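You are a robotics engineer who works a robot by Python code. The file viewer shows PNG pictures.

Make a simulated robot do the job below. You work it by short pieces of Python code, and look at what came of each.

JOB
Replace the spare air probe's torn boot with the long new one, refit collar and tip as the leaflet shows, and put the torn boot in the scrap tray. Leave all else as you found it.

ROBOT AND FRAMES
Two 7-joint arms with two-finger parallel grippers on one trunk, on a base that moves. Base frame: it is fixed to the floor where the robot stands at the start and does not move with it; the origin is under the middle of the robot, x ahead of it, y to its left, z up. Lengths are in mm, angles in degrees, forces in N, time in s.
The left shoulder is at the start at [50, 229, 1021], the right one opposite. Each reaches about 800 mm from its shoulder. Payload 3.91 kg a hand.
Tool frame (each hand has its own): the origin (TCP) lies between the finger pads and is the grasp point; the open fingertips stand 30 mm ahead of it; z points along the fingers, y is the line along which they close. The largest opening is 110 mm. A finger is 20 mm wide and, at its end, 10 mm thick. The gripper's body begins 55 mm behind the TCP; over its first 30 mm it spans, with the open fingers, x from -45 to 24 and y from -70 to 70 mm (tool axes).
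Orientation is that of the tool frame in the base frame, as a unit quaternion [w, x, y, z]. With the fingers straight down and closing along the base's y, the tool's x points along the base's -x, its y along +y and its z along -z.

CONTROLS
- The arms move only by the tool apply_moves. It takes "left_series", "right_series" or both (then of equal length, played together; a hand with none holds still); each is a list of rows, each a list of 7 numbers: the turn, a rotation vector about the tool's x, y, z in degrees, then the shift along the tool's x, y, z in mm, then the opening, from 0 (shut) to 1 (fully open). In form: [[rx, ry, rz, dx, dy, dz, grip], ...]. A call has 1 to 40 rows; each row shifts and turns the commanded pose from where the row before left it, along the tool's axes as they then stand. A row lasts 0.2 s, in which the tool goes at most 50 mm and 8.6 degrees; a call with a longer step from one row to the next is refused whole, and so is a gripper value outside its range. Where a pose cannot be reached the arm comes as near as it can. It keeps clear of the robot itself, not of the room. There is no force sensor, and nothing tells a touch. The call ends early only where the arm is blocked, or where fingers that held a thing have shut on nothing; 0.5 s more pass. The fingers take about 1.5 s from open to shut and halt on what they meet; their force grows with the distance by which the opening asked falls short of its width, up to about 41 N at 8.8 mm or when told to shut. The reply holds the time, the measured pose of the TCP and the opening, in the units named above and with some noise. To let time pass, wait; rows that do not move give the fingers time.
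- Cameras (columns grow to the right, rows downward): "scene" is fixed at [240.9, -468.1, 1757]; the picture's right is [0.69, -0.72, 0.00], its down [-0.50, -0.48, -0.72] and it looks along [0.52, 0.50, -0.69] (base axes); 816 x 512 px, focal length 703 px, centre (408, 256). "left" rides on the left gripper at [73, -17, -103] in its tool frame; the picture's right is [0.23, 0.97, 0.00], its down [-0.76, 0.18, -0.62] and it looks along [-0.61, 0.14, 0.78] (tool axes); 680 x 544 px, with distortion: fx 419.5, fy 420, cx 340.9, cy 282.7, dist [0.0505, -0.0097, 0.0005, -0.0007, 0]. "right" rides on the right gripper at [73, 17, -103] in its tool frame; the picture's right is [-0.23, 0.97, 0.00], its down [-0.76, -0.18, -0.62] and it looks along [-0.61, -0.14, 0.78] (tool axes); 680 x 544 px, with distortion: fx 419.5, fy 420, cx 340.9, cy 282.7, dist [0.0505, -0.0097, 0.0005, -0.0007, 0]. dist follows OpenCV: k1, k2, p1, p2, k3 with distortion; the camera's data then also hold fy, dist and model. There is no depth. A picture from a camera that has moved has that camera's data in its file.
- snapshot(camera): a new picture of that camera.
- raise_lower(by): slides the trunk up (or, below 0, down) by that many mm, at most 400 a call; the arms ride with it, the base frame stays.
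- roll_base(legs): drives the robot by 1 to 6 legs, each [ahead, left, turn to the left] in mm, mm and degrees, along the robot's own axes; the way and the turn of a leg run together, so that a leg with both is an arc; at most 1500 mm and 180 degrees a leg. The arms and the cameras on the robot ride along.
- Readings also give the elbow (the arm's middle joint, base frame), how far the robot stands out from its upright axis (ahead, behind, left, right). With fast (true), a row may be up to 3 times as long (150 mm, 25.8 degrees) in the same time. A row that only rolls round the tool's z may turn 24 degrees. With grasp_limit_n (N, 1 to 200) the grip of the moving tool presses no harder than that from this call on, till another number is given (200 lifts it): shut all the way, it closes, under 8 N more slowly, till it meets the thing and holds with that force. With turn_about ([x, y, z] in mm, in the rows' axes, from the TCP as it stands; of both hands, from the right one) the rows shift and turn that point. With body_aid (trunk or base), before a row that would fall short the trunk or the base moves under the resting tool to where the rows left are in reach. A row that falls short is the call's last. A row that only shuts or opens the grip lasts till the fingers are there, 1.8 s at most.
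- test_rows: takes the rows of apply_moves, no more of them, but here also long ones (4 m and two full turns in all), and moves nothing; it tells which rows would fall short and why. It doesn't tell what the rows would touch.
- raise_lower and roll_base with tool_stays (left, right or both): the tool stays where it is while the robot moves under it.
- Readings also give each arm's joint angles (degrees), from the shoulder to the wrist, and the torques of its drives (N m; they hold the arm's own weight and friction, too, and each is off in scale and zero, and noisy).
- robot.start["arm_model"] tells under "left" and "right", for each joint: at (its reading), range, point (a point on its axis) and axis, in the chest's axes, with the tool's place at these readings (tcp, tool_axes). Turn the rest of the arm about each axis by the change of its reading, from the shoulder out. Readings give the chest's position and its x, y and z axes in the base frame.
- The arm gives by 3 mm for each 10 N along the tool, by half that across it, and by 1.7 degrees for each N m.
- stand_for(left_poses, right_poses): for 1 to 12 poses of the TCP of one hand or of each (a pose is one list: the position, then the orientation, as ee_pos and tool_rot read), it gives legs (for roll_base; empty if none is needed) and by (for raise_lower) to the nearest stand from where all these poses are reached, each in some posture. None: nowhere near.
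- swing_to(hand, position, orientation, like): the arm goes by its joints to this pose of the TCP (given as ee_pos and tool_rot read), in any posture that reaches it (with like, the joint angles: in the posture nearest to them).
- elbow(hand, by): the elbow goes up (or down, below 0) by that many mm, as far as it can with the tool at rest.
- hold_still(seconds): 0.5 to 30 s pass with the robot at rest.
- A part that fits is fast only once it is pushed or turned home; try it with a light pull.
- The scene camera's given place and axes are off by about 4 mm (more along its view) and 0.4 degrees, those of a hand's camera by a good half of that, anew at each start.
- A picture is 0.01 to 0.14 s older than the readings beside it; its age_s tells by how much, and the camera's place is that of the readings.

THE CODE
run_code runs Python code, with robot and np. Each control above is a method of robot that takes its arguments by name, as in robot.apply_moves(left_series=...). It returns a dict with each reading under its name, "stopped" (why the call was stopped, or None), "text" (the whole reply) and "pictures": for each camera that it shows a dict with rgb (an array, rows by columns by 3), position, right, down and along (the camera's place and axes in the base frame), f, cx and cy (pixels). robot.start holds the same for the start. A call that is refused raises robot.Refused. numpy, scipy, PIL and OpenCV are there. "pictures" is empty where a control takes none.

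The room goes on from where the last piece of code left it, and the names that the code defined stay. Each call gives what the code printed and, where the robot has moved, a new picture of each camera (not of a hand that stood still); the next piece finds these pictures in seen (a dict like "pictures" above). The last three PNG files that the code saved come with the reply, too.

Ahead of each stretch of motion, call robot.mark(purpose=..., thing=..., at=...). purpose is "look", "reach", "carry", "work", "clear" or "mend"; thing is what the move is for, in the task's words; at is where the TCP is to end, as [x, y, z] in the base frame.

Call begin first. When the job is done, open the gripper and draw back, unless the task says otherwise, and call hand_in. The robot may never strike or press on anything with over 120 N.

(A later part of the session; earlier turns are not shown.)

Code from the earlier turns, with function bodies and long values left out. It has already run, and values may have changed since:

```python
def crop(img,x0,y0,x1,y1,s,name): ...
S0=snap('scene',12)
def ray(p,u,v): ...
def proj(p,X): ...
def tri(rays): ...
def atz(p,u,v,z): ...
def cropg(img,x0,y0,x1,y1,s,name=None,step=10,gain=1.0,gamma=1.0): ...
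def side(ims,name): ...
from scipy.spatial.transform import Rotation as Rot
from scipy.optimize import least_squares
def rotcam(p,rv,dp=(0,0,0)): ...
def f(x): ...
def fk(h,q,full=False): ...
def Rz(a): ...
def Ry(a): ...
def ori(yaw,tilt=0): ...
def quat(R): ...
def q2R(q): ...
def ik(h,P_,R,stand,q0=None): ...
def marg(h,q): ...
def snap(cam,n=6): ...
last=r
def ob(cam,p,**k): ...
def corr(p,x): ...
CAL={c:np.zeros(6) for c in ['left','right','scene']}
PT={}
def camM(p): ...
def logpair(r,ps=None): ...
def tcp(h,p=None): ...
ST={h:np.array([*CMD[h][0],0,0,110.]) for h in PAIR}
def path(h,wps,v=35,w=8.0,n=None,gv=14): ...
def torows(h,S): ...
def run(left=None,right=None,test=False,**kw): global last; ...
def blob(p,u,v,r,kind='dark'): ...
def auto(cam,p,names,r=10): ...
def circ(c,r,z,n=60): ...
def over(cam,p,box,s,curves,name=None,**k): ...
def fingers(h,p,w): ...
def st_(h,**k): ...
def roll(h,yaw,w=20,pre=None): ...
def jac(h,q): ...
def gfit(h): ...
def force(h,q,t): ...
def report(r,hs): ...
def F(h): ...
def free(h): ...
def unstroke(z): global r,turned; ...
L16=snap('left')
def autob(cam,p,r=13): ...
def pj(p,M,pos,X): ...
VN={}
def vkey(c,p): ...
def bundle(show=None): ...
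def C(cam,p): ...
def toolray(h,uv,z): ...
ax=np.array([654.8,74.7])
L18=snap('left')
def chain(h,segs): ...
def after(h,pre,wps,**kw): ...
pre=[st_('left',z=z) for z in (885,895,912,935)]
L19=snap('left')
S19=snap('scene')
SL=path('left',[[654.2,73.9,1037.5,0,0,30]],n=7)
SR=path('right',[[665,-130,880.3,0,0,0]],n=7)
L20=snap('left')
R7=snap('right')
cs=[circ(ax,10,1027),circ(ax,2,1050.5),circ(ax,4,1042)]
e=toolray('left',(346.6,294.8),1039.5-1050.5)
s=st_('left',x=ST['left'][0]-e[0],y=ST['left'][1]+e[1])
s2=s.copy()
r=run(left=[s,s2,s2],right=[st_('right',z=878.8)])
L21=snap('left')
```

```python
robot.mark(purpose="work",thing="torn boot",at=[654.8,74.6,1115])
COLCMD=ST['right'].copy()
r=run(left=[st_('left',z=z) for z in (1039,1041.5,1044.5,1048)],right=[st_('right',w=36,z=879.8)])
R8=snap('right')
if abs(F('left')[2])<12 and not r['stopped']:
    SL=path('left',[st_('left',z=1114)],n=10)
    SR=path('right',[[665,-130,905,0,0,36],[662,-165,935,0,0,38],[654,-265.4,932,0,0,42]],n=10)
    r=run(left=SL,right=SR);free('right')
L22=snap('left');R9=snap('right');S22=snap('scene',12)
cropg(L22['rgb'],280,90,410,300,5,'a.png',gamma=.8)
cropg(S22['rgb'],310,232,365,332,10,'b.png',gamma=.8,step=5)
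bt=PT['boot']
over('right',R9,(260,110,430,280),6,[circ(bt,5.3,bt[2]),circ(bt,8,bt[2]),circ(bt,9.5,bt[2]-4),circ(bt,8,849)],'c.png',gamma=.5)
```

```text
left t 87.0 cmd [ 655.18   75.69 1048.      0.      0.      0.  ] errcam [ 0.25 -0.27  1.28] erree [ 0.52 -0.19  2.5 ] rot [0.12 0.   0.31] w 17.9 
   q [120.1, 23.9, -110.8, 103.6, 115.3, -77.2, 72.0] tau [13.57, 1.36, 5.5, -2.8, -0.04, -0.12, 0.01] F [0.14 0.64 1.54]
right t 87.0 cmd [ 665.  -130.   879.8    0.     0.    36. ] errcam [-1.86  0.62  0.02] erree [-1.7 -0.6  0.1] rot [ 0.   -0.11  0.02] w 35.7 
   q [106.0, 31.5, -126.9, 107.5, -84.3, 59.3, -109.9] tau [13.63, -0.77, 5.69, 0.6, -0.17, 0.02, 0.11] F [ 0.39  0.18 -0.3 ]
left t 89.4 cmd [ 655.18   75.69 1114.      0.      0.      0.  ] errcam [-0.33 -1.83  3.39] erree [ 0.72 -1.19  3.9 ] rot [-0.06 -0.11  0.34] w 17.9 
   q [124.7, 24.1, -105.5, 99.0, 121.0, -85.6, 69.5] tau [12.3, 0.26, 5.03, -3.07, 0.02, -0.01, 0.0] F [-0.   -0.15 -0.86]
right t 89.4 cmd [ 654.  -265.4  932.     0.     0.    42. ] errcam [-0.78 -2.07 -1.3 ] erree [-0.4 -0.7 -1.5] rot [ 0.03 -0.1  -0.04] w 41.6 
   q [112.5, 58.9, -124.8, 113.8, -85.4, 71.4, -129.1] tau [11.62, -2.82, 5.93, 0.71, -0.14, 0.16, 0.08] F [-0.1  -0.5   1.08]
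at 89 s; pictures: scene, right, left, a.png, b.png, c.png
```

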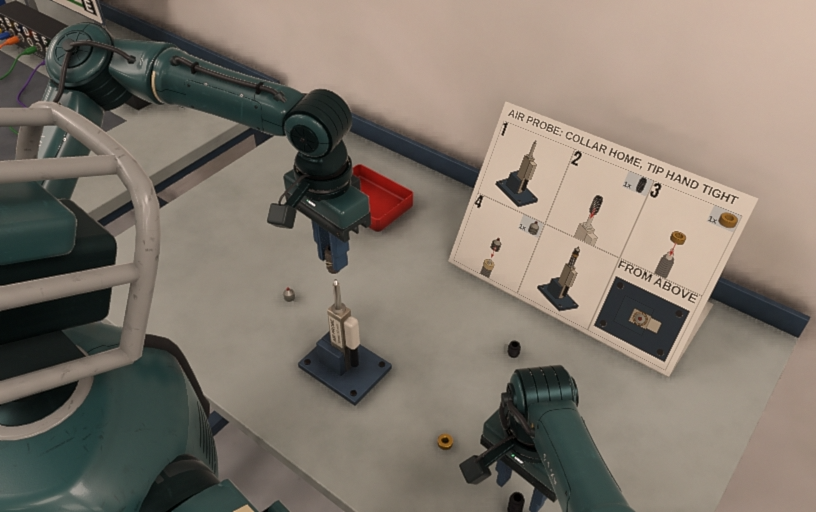

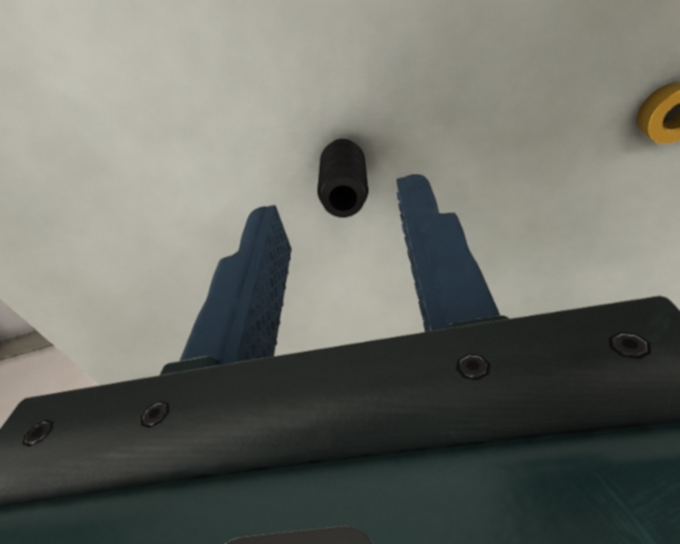

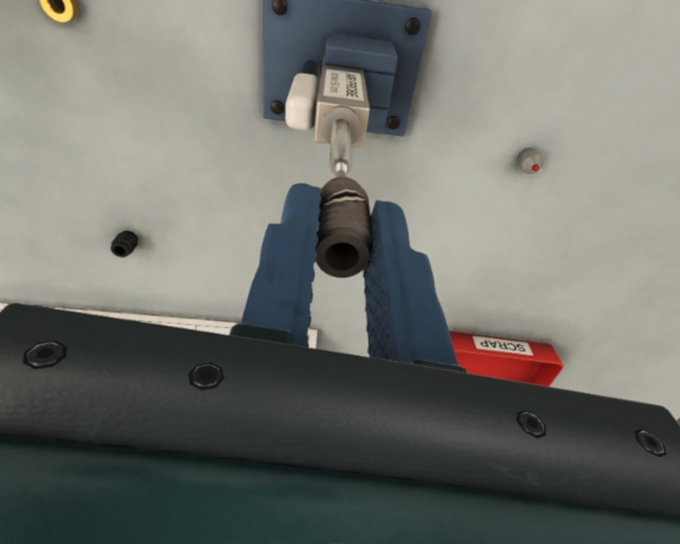

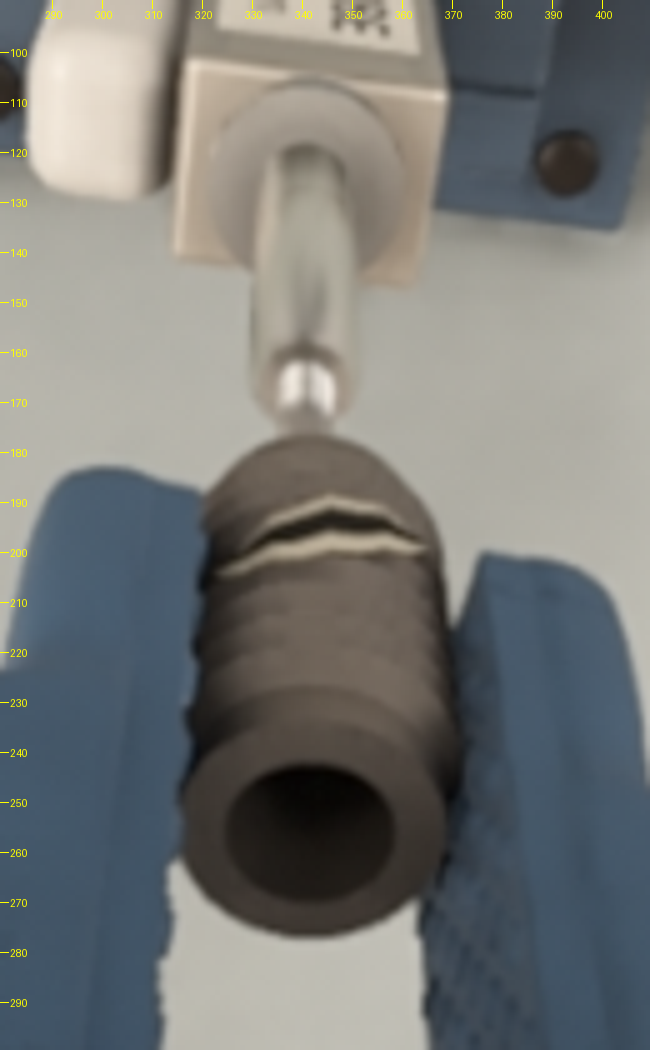

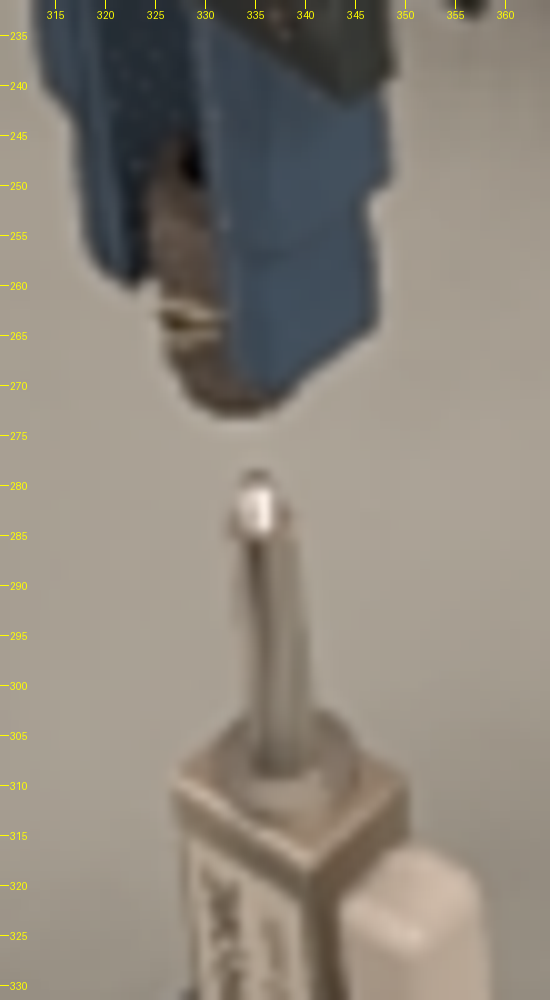

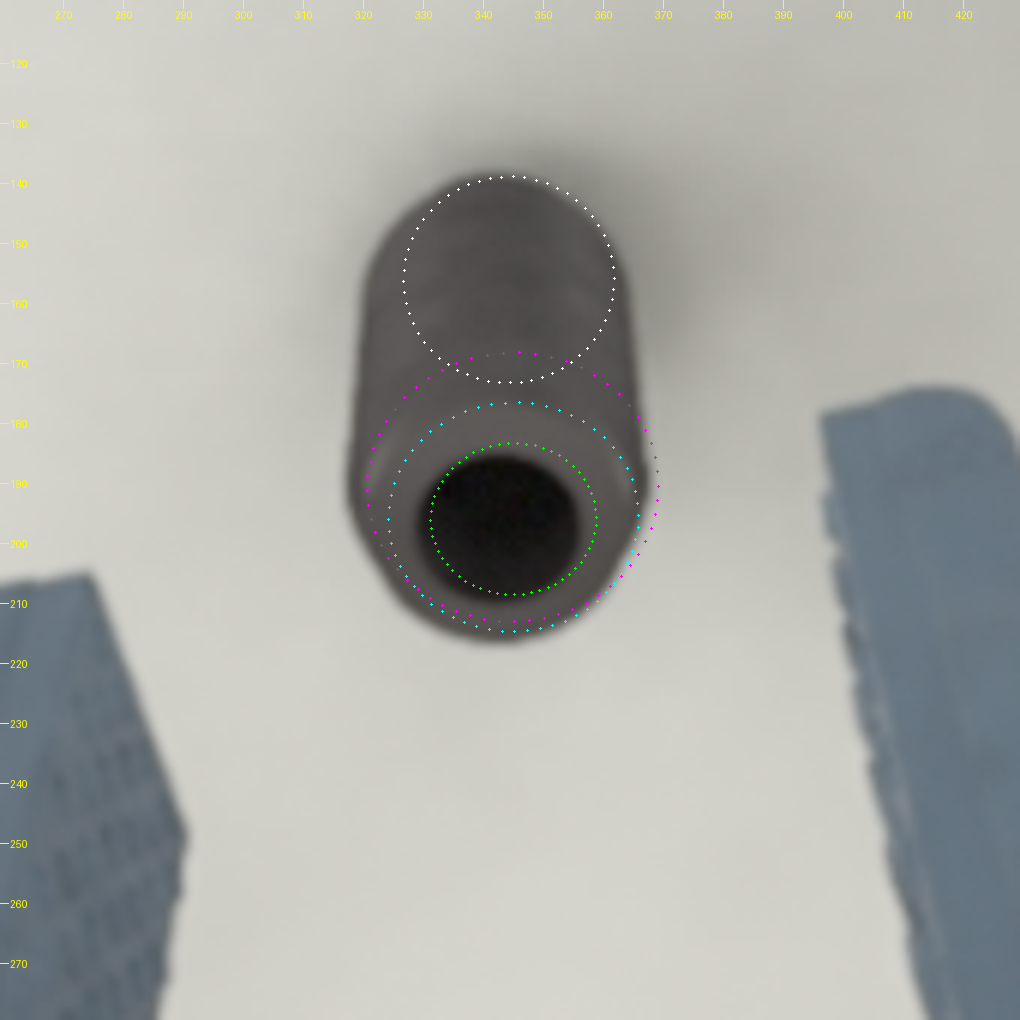

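```python
free('left')
ob('right',R9,boot=(342.7,197.5,.4))
autob('left',L19);autob('left',L20);autob('left',L22)
ob('left',L20,stud=(346.6,295.5,.6),cNL=(382.7,174,.7),cNR=(314,166.3,.7));ob('left',L19,stud=(340.5,196.7,.6),cNL=(371,119.7,.7),cNR=(315.2,112.7,.7))
ob('left',L19,tipT=blob(L19,547,177,8,'red'));ob('left',L20,tipT=blob(L20,577,214,9,'red'));ob('left',L18,tipT=(341.42,249.58));ob('scene',S0,tipT=blob(S22,289,289,3,'red'))
bundle(['stud','boot','tipT','ctop','cNL','cNR','ball'])
sc=C('scene',S0);l16=C('left',L16)
print(tri([ray(sc,377,219.5),ray(l16,449,334)]),tri([ray(sc,322.5,188),ray(l16,589,332)]))
print('tray',[atz(sc,*uv,880).round() for uv in [(359,163),(413,191),(377,219.5),(322.5,188)]],atz(sc,377,231.5,849))
for tl in (20,25,30):
    SL=path('left',[[700,120,1118,3,3,0],[880,310,990,9,tl-2,0],[928,328,905,10,tl,0]]);run(left=SL,test=True);print(ik('left',SL[-1,:3],ori(10,tl),(240,10,0,1158)))
```

```text
NL [ 1.31 -0.69]; FL [ 0.93 -0.58]; 
FL [0.7  1.36]; 
NL [-1.3  -0.84]; FL [-1.62  0.03]; 
left [-0.07 -0.   -0.07  0.09 -0.95 -0.52]
right [ 0.01  0.06 -0.02 -0.02  0.01 -2.77]
scene [-0.35 -0.26 -0.06 -0.25  0.93  0.4 ]
ball [ 654.91   74.57 1065.71] [0.3  0.32 0.62]
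boot [ 652.68 -265.76  887.76] [0.59 0.61 1.2 ]
cNL [643.94  86.75 987.38] [0.42 0.26 1.11]
cNR [646.79  60.   988.1 ] [0.36 0.26 0.91]
ctop [ 655.02   74.48 1042.55] [0.49 0.28 0.94]
stud [ 655.46   74.46 1050.54] [0.45 0.26 0.8 ]
tipT [689.44 255.58 870.84] [0.75 0.93 1.55]
rms 0.29534586389814754 0.9566494219860999 finger [ 9.69  0.81 30.04] viewnoise [0.03 0.02 0.01 0.36 0.39 0.25]
(array([900.76, 250.56, 898.71]), [0.51, 0.51]) (array([905.14, 410.4 , 881.12]), [0.33, 0.33])
tray [array([1012.,  419.,  880.]), array([1023.,  275.,  880.]), array([915., 266., 880.]), array([906., 411., 880.])] [914.2  266.86 849.  ]
15 rows: every row is in reach
(array([ 76.,  27., -72.,  42.,  65., -70.,  24.]), 0.0)
15 rows: every row is in reach
(array([ 74.,  31., -70.,  50.,  60., -67.,  29.]), 0.0)
15 rows: every row is in reach
(array([ 71.,  34., -68.,  56.,  55., -64.,  33.]), 0.0)
at 89 s; pictures: scene
```

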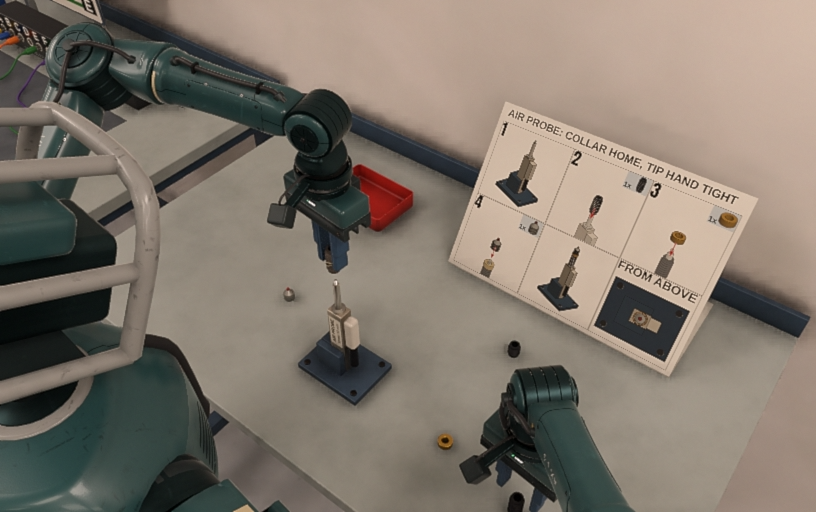

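```python
e=toolray('right',(342.7,197.5),42.9);print(e)
robot.mark(purpose="carry",thing="torn boot",at=[935,338,900])
SL=path('left',[[700,125,1116,3,2,0],[895,322,990,9,17,0],[933,338,925,10,18,0],[935,338,904,10,18,0]],v=34)
SR=path('right',[[ST['right'][0]-e[0],ST['right'][1]+e[1],896.5,0,0,30]],n=len(SL))
run(left=SL,right=SR,test=True)
assert ik('left',SL[-1,:3],ori(10,18),(240,10,0,1158))[1]<.5
r=run(left=SL,right=SR);free('left');free('right')
L23=snap('left');R10=snap('right');S23=snap('scene')
bt=PT['boot']
over('right',R10,(260,140,430,310),6,[circ(bt,5.3,bt[2]),circ(bt,8,bt[2]),circ(bt,8,849)],'c.png',gamma=.5)
cropg(S23['rgb'],310,130,430,240,7,'b.png')
```

```text
[ 0.47  1.01 42.9 ]
16 rows: every row is in reach
left t 93.0 cmd [935. 338. 904.  10.  18.   0.] errcam [-0.22 -0.79  0.95] erree [-0.7 -0.5  2.2] rot [-0.09 -0.24  0.51] w 17.9 
   q [89.1, 23.3, -112.6, 32.9, 102.8, -59.8, 20.3] tau [18.01, 0.11, 3.24, -2.58, 0.0, 0.2, -0.06] F [1.15 0.03 0.01]
right t 93.0 cmd [ 653.53 -264.39  896.5     0.      0.     30.  ] errcam [ 0.3  -1.29  0.36] erree [0.17 0.29 0.1 ] rot [ 0.08 -0.25  0.09] w 29.5 
   q [107.6, 57.4, -126.0, 112.6, -89.1, 67.0, -127.9] tau [11.56, -3.02, 6.01, 1.28, -0.12, 0.09, 0.09] F [0.   0.15 0.55]
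at 93 s; pictures: scene, right, left, c.png, b.png
```

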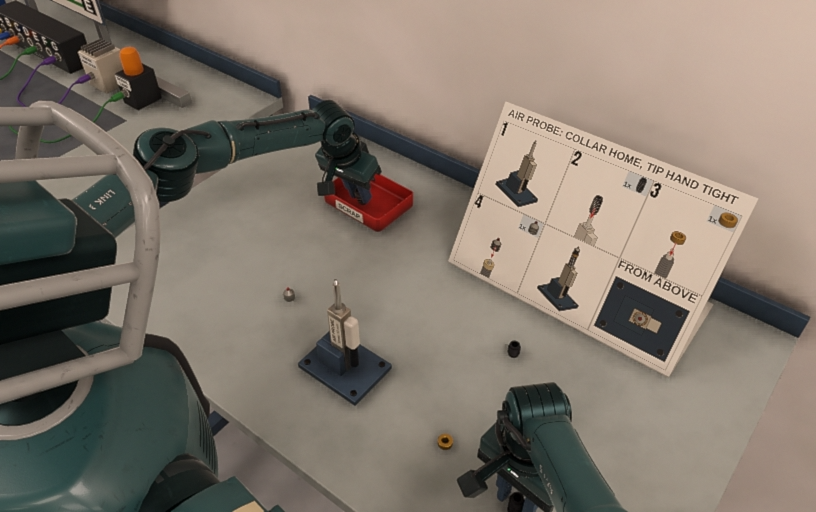

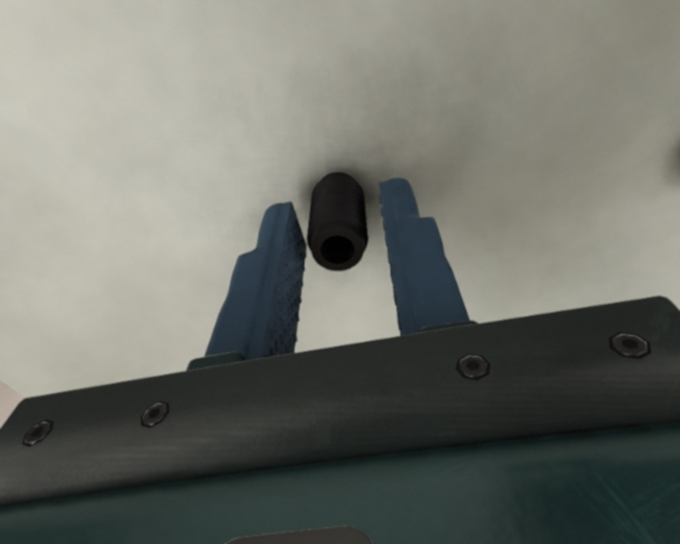

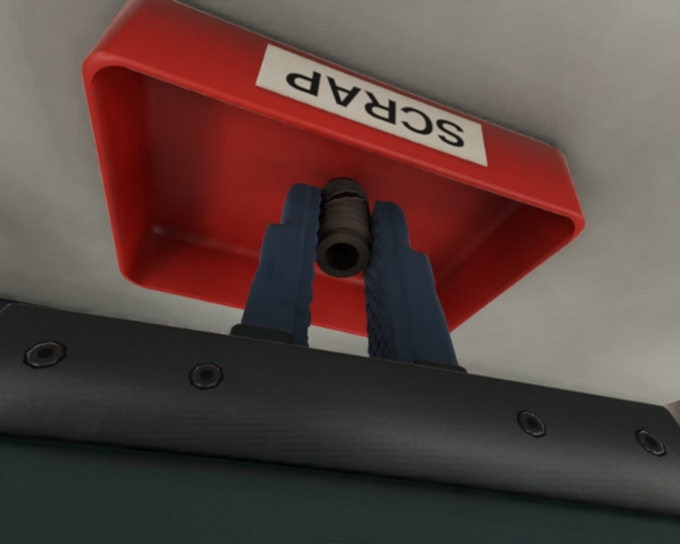

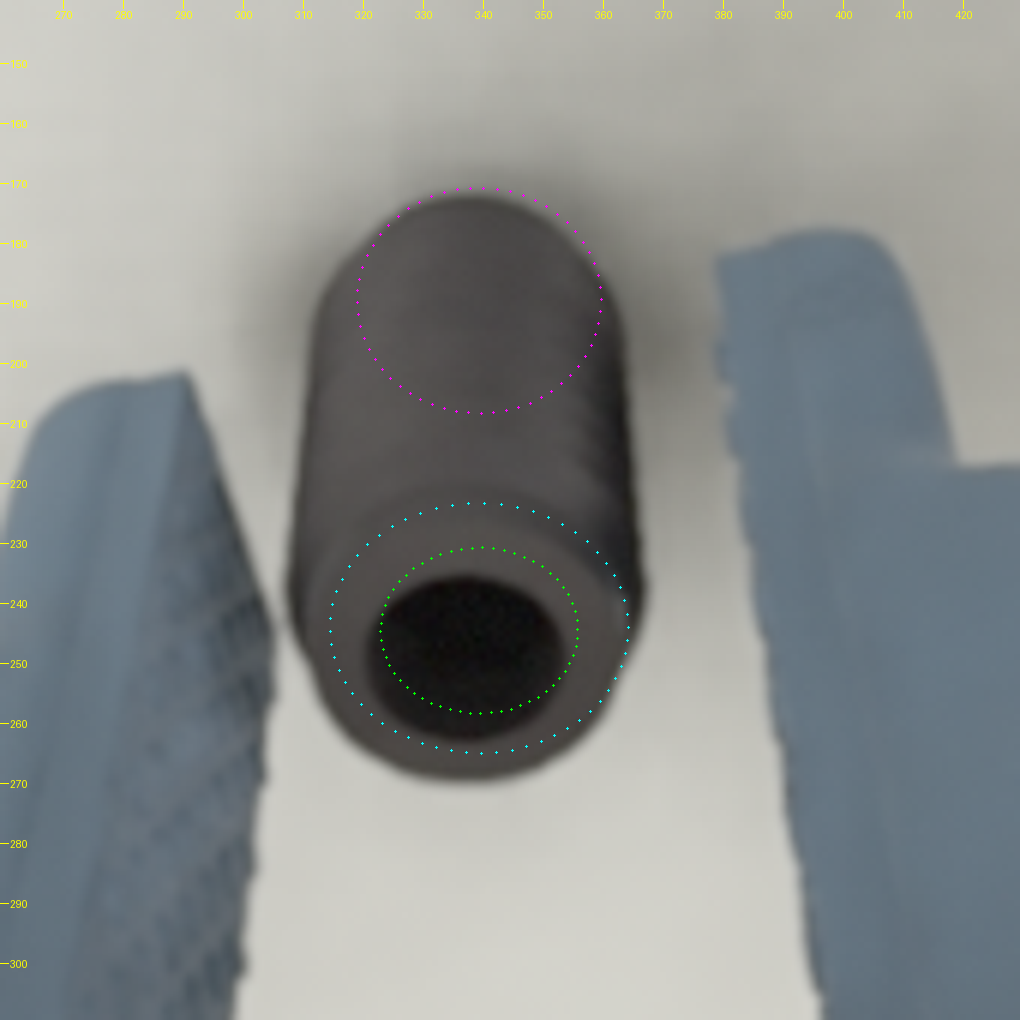

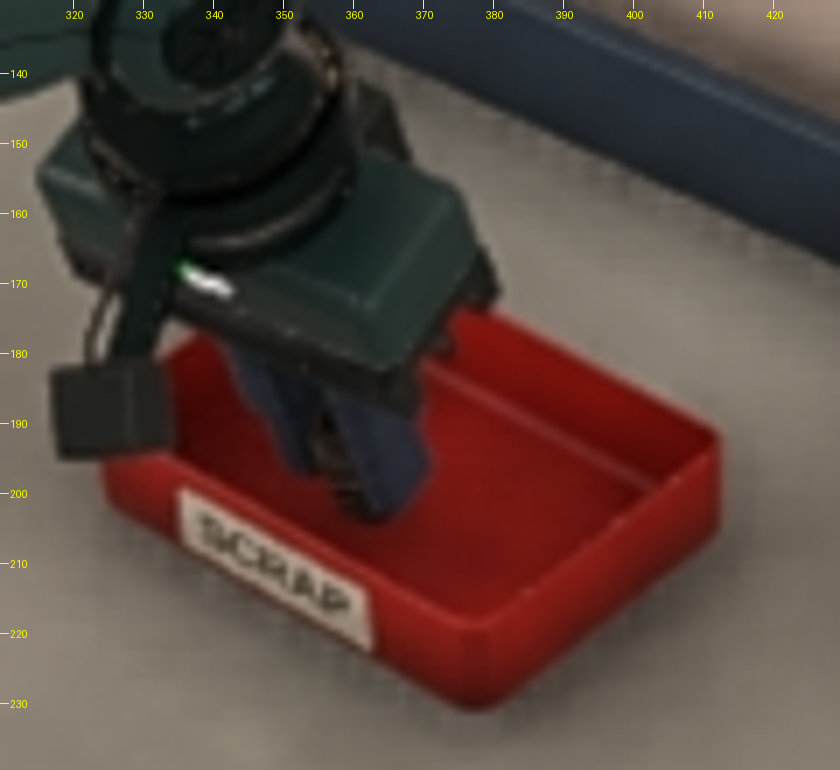

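```python
e=toolray('right',(337.2,248.8),7.7);print(e)
s=st_('right',x=ST['right'][0]-e[0],y=ST['right'][1]+e[1]);s2=s.copy();s2[5]=0
s1=s.copy();s1[5]=22
r=run(left=[st_('left',z=901.5),st_('left',z=899),st_('left',z=897.5)],right=[s,s1,s2])
R11=snap('right');L24=snap('left')
cropg(R11['rgb'],260,140,430,310,6,'c.png',gamma=.5)
```

```text
[ 0.81 -0.9   7.7 ]
left t 94.0 cmd [935.  338.  897.5  10.   18.    0. ] errcam [-0.66  2.28  3.29] erree [-0.1  0.2  2.1] rot [-0.12 -0.29  0.56] w 17.9 
   q [88.4, 23.2, -112.3, 32.2, 102.8, -59.3, 19.8] tau [16.77, 1.14, 2.89, -1.75, -0.17, 0.13, 0.01] F [ 1.49  0.77 -2.24]
right t 94.0 cmd [ 652.72 -265.29  896.5     0.      0.      0.  ] errcam [ 1.57 -0.29 -0.57] erree [ 0.28 -0.11 -0.9 ] rot [ 0.13 -0.31  0.01] w 18.2 
   q [107.7, 57.6, -126.0, 112.7, -89.2, 67.0, -127.9] tau [10.81, -3.23, 5.69, 1.16, -0.12, 0.07, 0.13] F [ 0.16  0.2  -1.3 ]
at 94 s; pictures: scene, right, left, c.png
```

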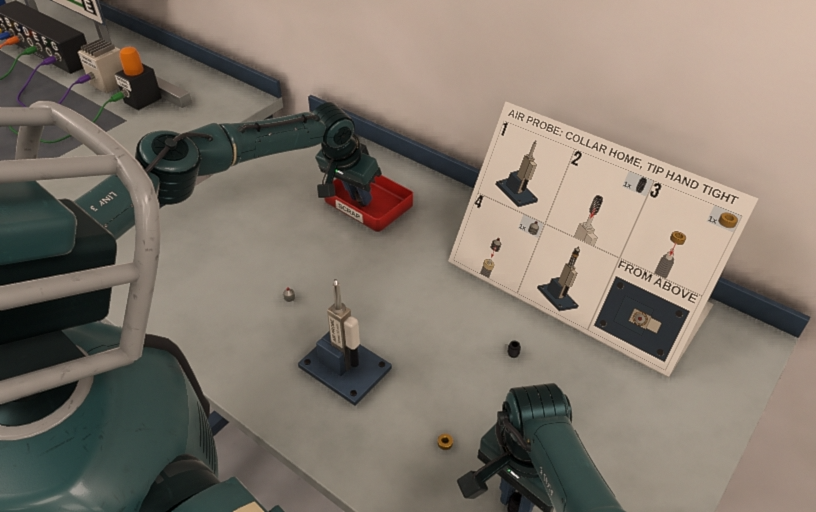

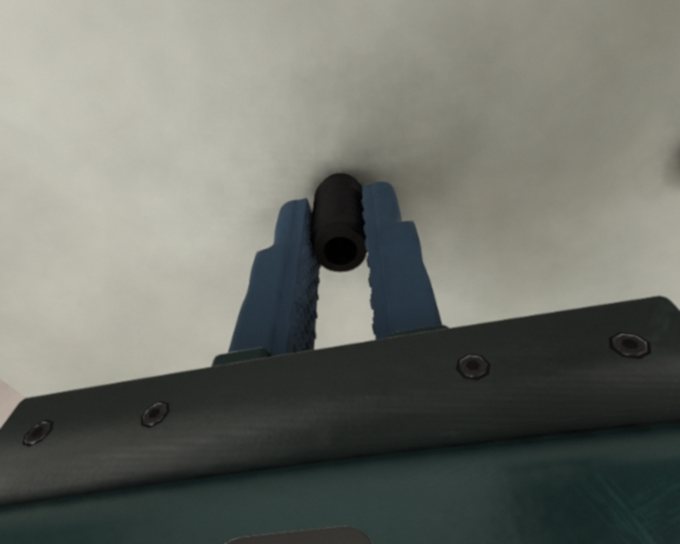

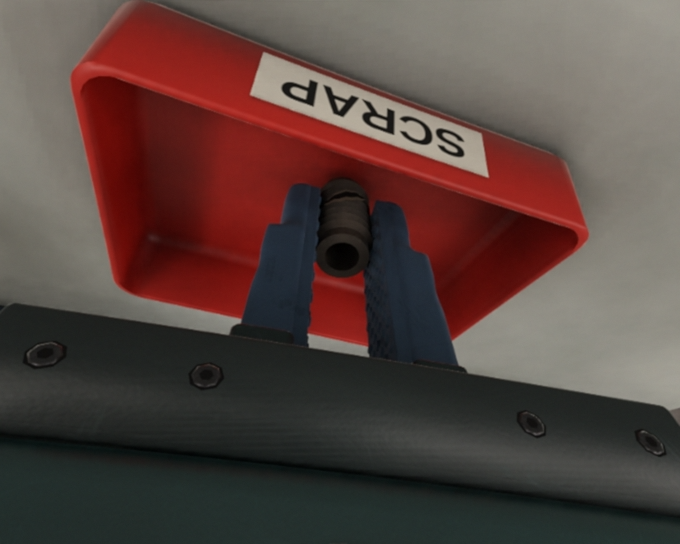

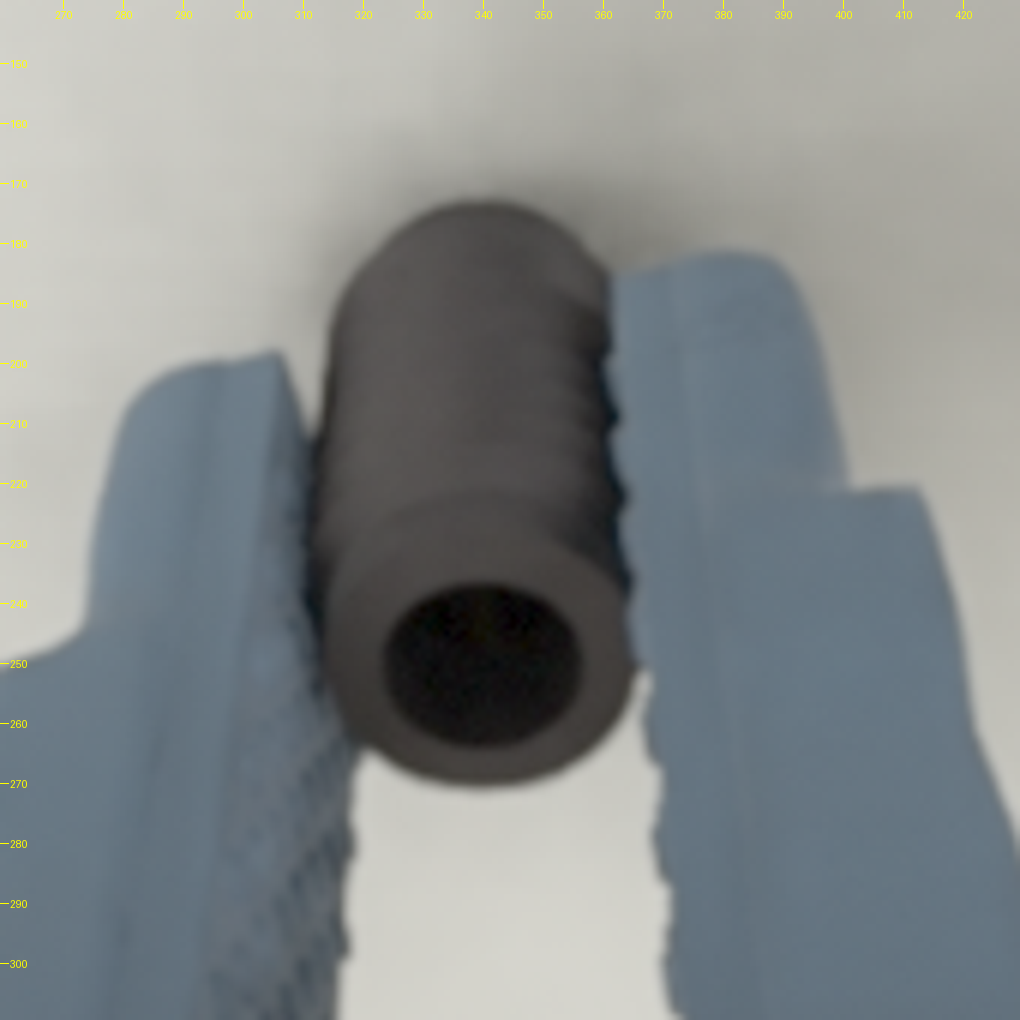

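```python
robot.mark(purpose="carry",thing="long new boot",at=[655,74.5,1103])
pre=[st_('left',w=26),st_('left',w=36),st_('left',w=40),st_('left',w=40,z=900)]
SL=after('left',pre,[[925,336,945,12,17,40],[820,300,975,45,8,40],[700,258,950,80,0,40],[689.6,255.6,915,88,0,36]],n=15)
pre=[st_('right',z=899),st_('right',z=906)]
SR=after('right',pre,[[653,-245,985,0,0,0],[655,-60,1105,0,0,0],[655.8,55,1118,0,0,0],[656,75,1103,0,0,0]],n=17)
run(left=SL,right=SR,test=True)
r=run(left=SL,right=SR);free('left');free('right')
L25=snap('left');R12=snap('right');S25=snap('scene',12)
cs=[circ(ax,2.4,1050.5),circ(ax,4.8,1042),circ(ax,4.8,991),circ(ax,10,991)]
over('right',R12,(260,80,430,290),6,cs,'c.png',gamma=.7)
side([cropg(S25['rgb'],310,150,430,240,6),cropg(S25['rgb'],310,232,365,332,10,gamma=.7,step=5)],'b.png')
```

```text
19 rows: every row is in reach
left t 98.2 cmd [689.6 255.6 915.   88.    0.   36. ] errcam [-0.79 -1.39  2.26] erree [-0.4 -1.7  1.8] rot [ 0.17 -0.04  0.35] w 35.8 
   q [109.3, 48.0, -124.9, 105.2, 97.6, -67.5, 140.1] tau [12.15, -0.65, 5.38, -1.54, -0.02, 0.03, -0.07] F [ 0.44  0.27 -0.92]
right t 98.2 cmd [ 656.   75. 1103.    0.    0.    0.] errcam [ 1.13 -0.88 -1.03] erree [ 0.3 -1.  -0.8] rot [ 0.11 -0.17  0.03] w 18.2 
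   q [120.7, 2.1, -103.1, 82.0, -57.9, 84.0, -105.3] tau [13.16, 2.36, 5.48, -1.38, -0.15, -0.02, 0.1] F [ 0.28  0.47 -1.29]
at 98 s; pictures: scene, right, left, c.png, b.png
```

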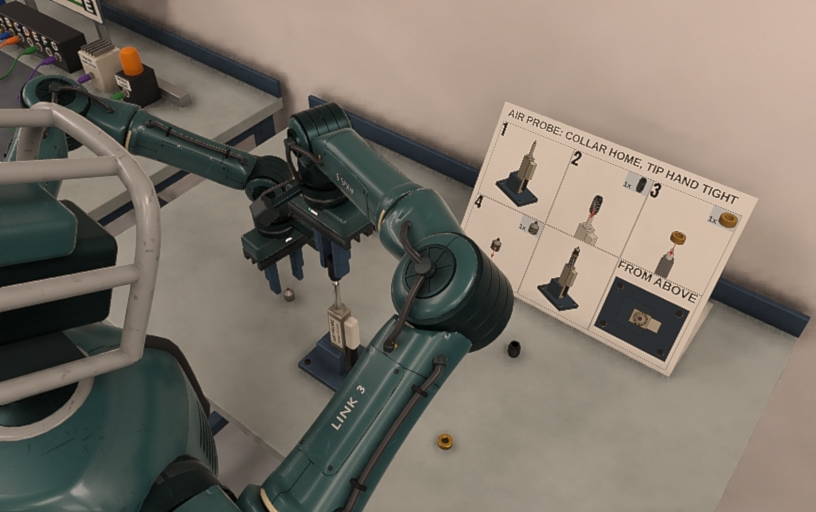

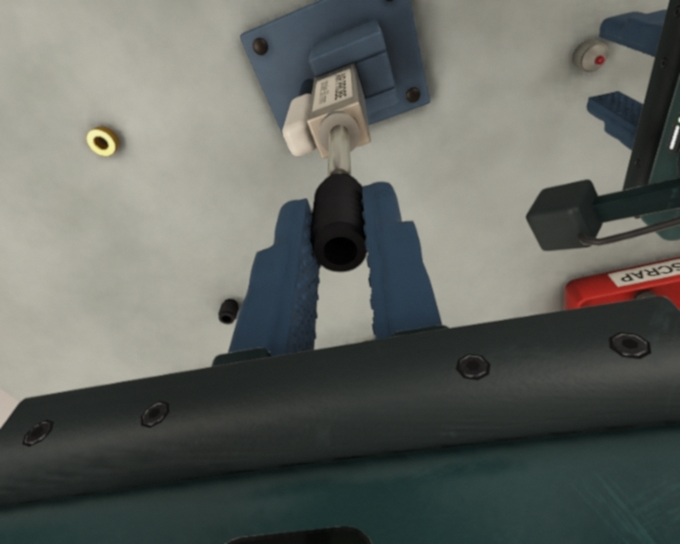

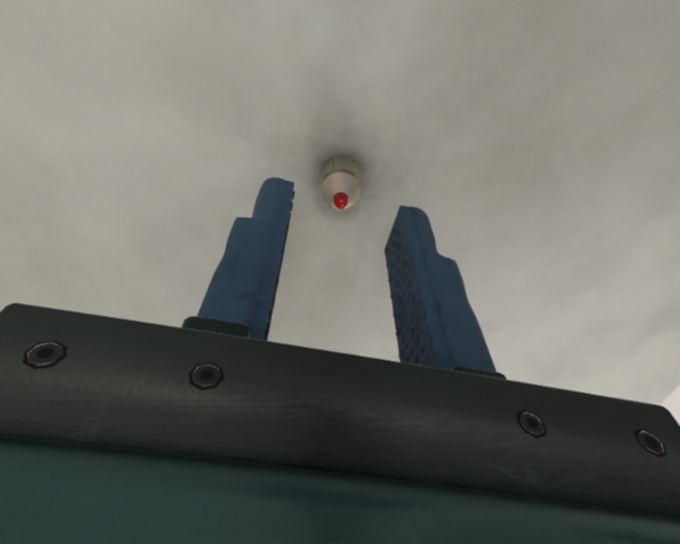

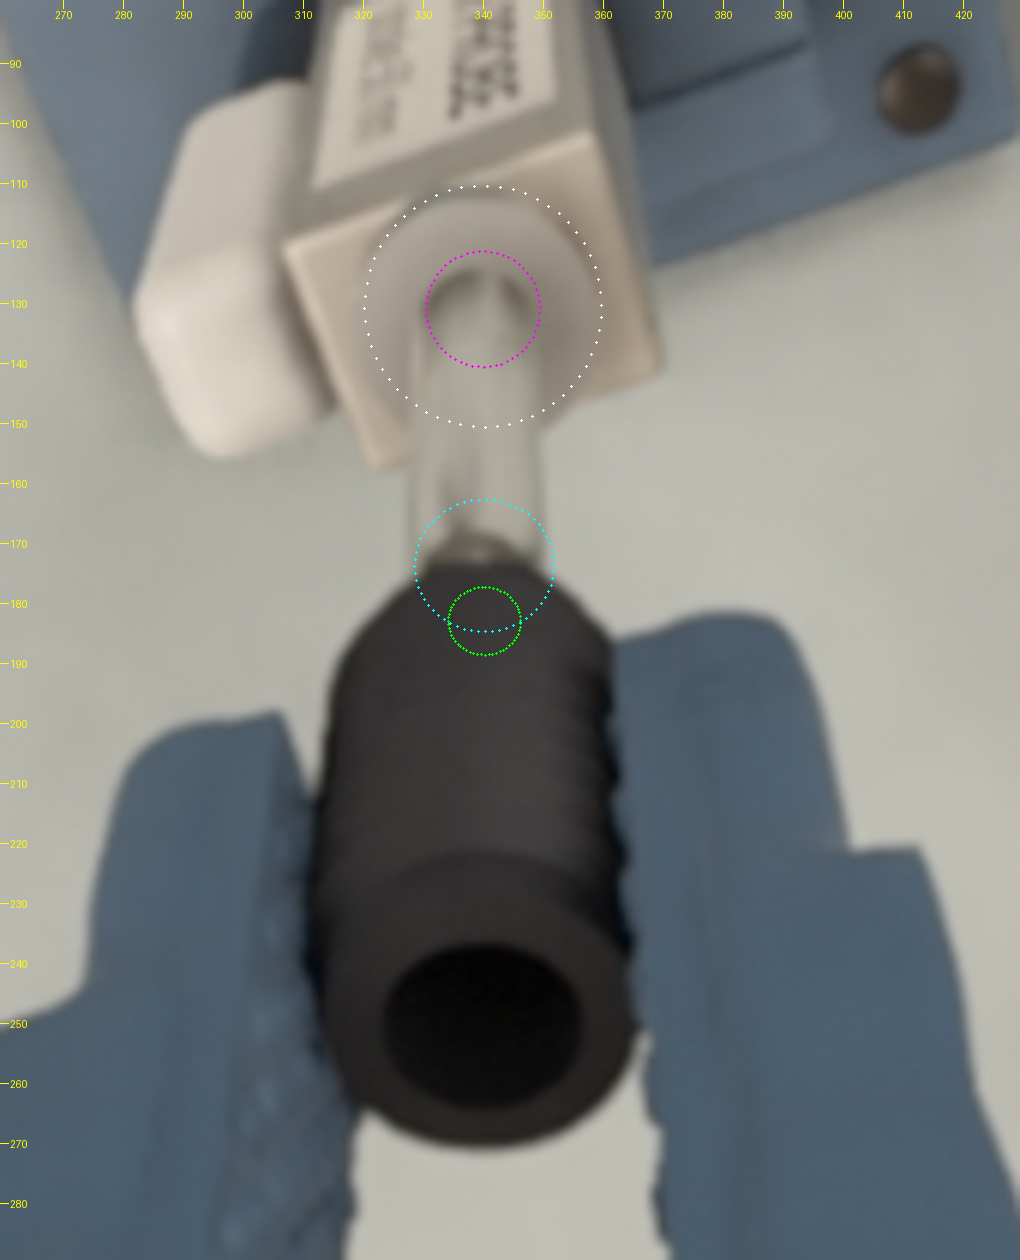

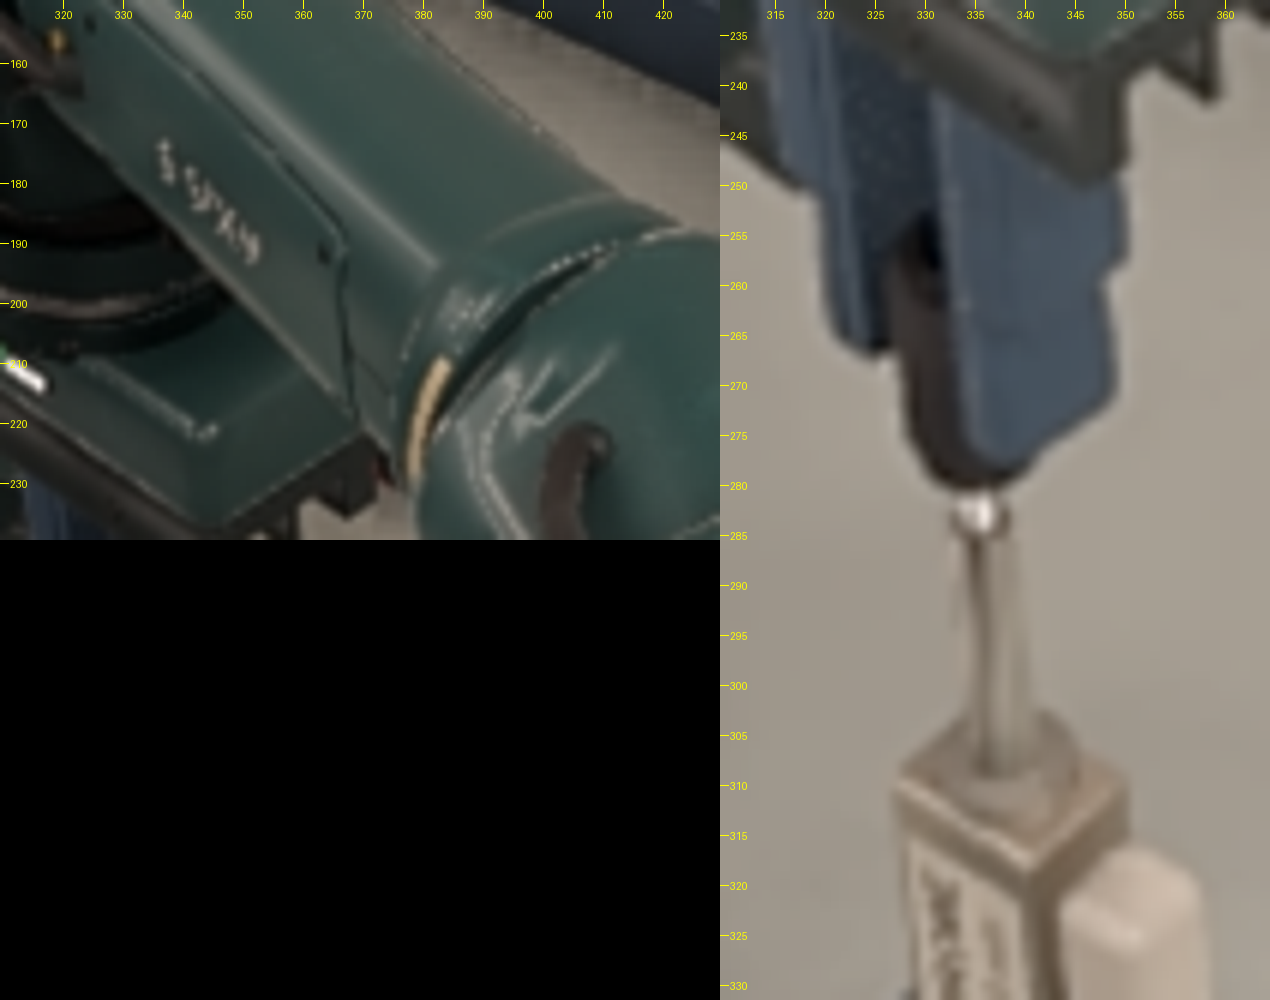

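```python
def pnp(h,p,feats,zs=0.6):
    # camera pose from features with priors from both pose readings
    t,R=tcp(h,p);t2=np.array(last[h+'_ee_pos']);prior=(t2-t)/2
    q=corr(p,CAL[h]);X=np.array([PT[n] for n in feats]);uv=np.array([feats[n][:2] for n in feats])
    def f(x):
        return np.concatenate([((proj(rotcam(q,np.radians(x[:3]),x[3:]),X)-uv)/.35).ravel(),x[:3]/.06,(x[3:]-prior)/[.7,.7,zs]])
    s=least_squares(f,np.zeros(6));x=s.x;Rv=Rot.from_rotvec(np.radians(x[:3])).as_matrix()
    VN[vkey(h,p)]=x
    T=q['position']+x[3:]+Rv@(t-q['position']);print('pnp',x,'res',np.abs(s.fun[:uv.size]).max()*.35,'tcp',T);return T,Rv@R
def bolts(h,p,names): return {n:blob(p,*proj(C(h,p),PT[n])[0],13,'bolt') for n in names}
T,Rt=pnp('right',R12,dict(**bolts('right',R12,['NR','FL']),cNL=(357.8,101.6),cNR=(307.6,120.7)))
top=toolray('right',(340.0,250.4),7.3);print(top)
# bottom rim: near edge of a circle r 8.2 at tool z 47
for zb_ in (46,47,48): print(zb_,toolray('right',(340,173.2),zb_)-8.2*np.array([73,17,0])/75)
print('boot bottom',T+Rt@[0.4,0,47],'stud',PT['stud'],PT['ctop'],PT['ball'])
cs=[circ(PT['ctop'],2.4,1042.5),circ(PT['ctop'],4.8,1042),circ(PT['ctop'],4.8,991),circ(PT['ctop'],10,991),T+circ([.4,0],8.2,47)@Rt.T,T+circ([.4,0],8.2,7.3)@Rt.T,T+circ([.4,0],5.2,7.3)@Rt.T]
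over('right',R12,(290,95,390,280),7,cs,'c.png',gamma=.7)
over('scene',S25,(320,250,355,320),18,cs[:5],'b.png',gamma=.7,step=5)
```

```text
pnp [ 0.01 -0.    0.   -0.25  0.38  0.26] res 0.2104721429926144 tcp [ 656.89   74.52 1102.22]
[ 0.21 -0.1   7.3 ]
46 [ 0.91  0.03 46.  ]
47 [ 0.48 -0.08 47.  ]
48 [ 0.04 -0.18 48.  ]
boot bottom [ 656.63   74.62 1055.22] stud [ 655.46   74.46 1050.54] [ 655.02   74.48 1042.55] [ 654.91   74.57 1065.71]
at 98 s; pictures: c.png, b.png
```

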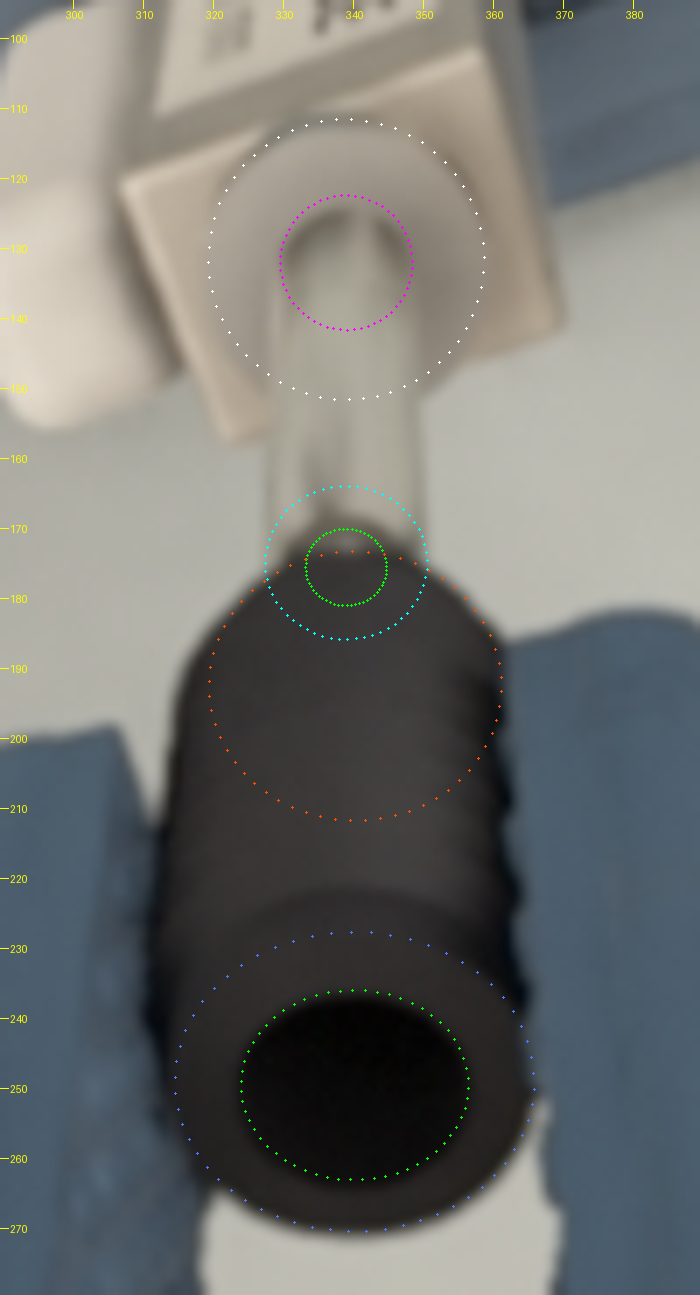

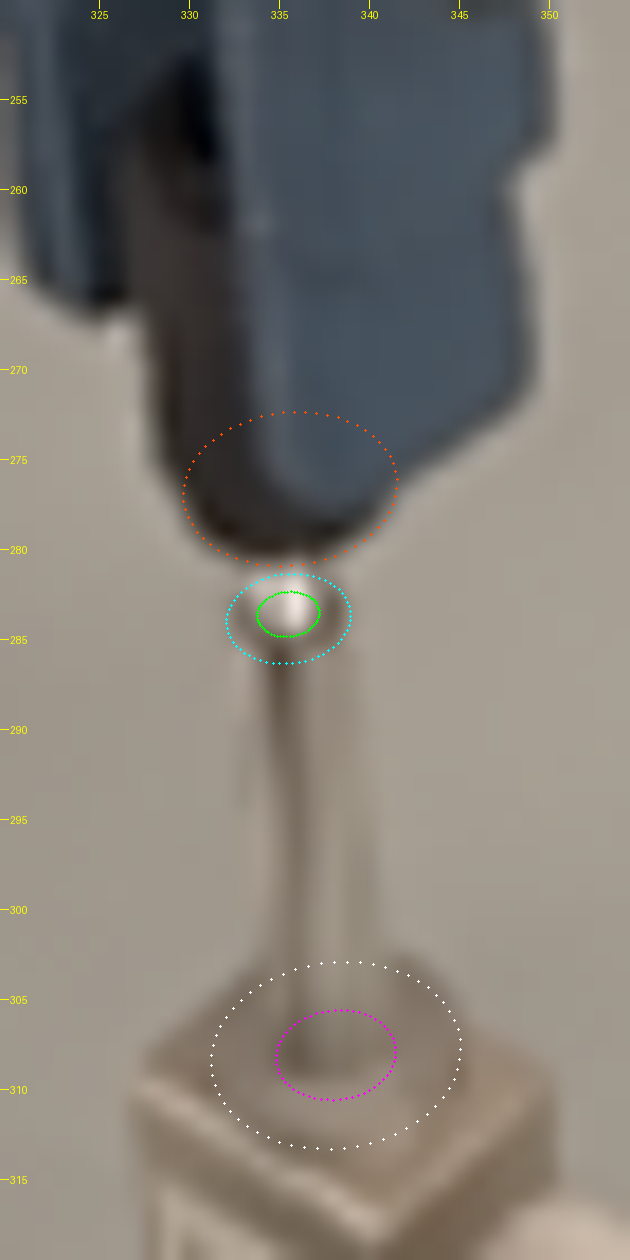

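```python
def track(p0,uv0,p1,guess,r=7):
    g0=p0['rgb'].mean(2).astype(np.float32);g1=p1['rgb'].mean(2).astype(np.float32)
    yy,xx=np.mgrid[-r:r+1,-r:r+1].astype(np.float32);w=np.exp(-(xx**2+yy**2)/(2*(r*.6)**2))
    from scipy.ndimage import map_coordinates as mc
    def pat(g,u,v):
        a=mc(g,[yy+v,xx+u],order=1);a=a-(a*w).sum()/w.sum();a=a*np.sqrt(w);return (a/np.linalg.norm(a)).ravel()
    t=pat(g0,*uv0)
    best=min(((np.sum((pat(g1,guess[0]+a,guess[1]+b)-t)**2),a,b) for a in range(-5,6) for b in range(-5,6)))
    c=np.array(guess)+best[1:]
    best=min(((np.sum((pat(g1,c[0]+a,c[1]+b)-t)**2),a,b) for a in np.arange(-.8,.81,.1) for b in np.arange(-.8,.81,.1)))
    return tuple(c+best[1:])
def rpose(p):
    f=bolts('right',p,['NR','FL'])
    for n,uv in dict(cNL=(357.8,101.6),cNR=(307.6,120.7)).items(): f[n]=track(R12,uv,p,proj(C('right',p),PT[n])[0])
    return pnp('right',p,f)
robot.mark(purpose="work",thing="long new boot",at=[655.3,74.5,1039])
r=run(right=[st_('right',x=655,z=1100.5),st_('right',x=654.6,z=1096.5),st_('right',x=654.6,z=1093),st_('right',x=654.6,z=1091.3)])
R13=snap('right');T,Rt=rpose(R13);print('boot bottom',T+Rt@[0.4,0,47])
cs=[circ(PT['ctop'],4.8,1042),circ(PT['ctop'],4.8,993),T+circ([.4,0],8.2,47)@Rt.T]
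over('right',R13,(290,95,390,280),6,cs,'c.png',gamma=.7)
```

```text
right t 99.4 cmd [ 654.6   75.  1091.3    0.     0.     0. ] errcam [ 0.19  0.15 -2.29] erree [-0.9  1.2 -1.6] rot [ 0.16 -0.27 -0.03] w 18.2 
   q [119.8, 2.2, -103.6, 83.2, -58.8, 82.6, -104.5] tau [13.05, 2.14, 5.54, -1.27, -0.21, -0.02, 0.14] F [ 0.44  0.41 -1.36]
pnp [-0.04  0.01 -0.    0.36  0.1   1.21] res 0.34753820270685765 tcp [ 655.11   75.18 1090.21]
boot bottom [ 654.93   75.28 1043.21]
at 99 s; pictures: scene, right, c.png
```

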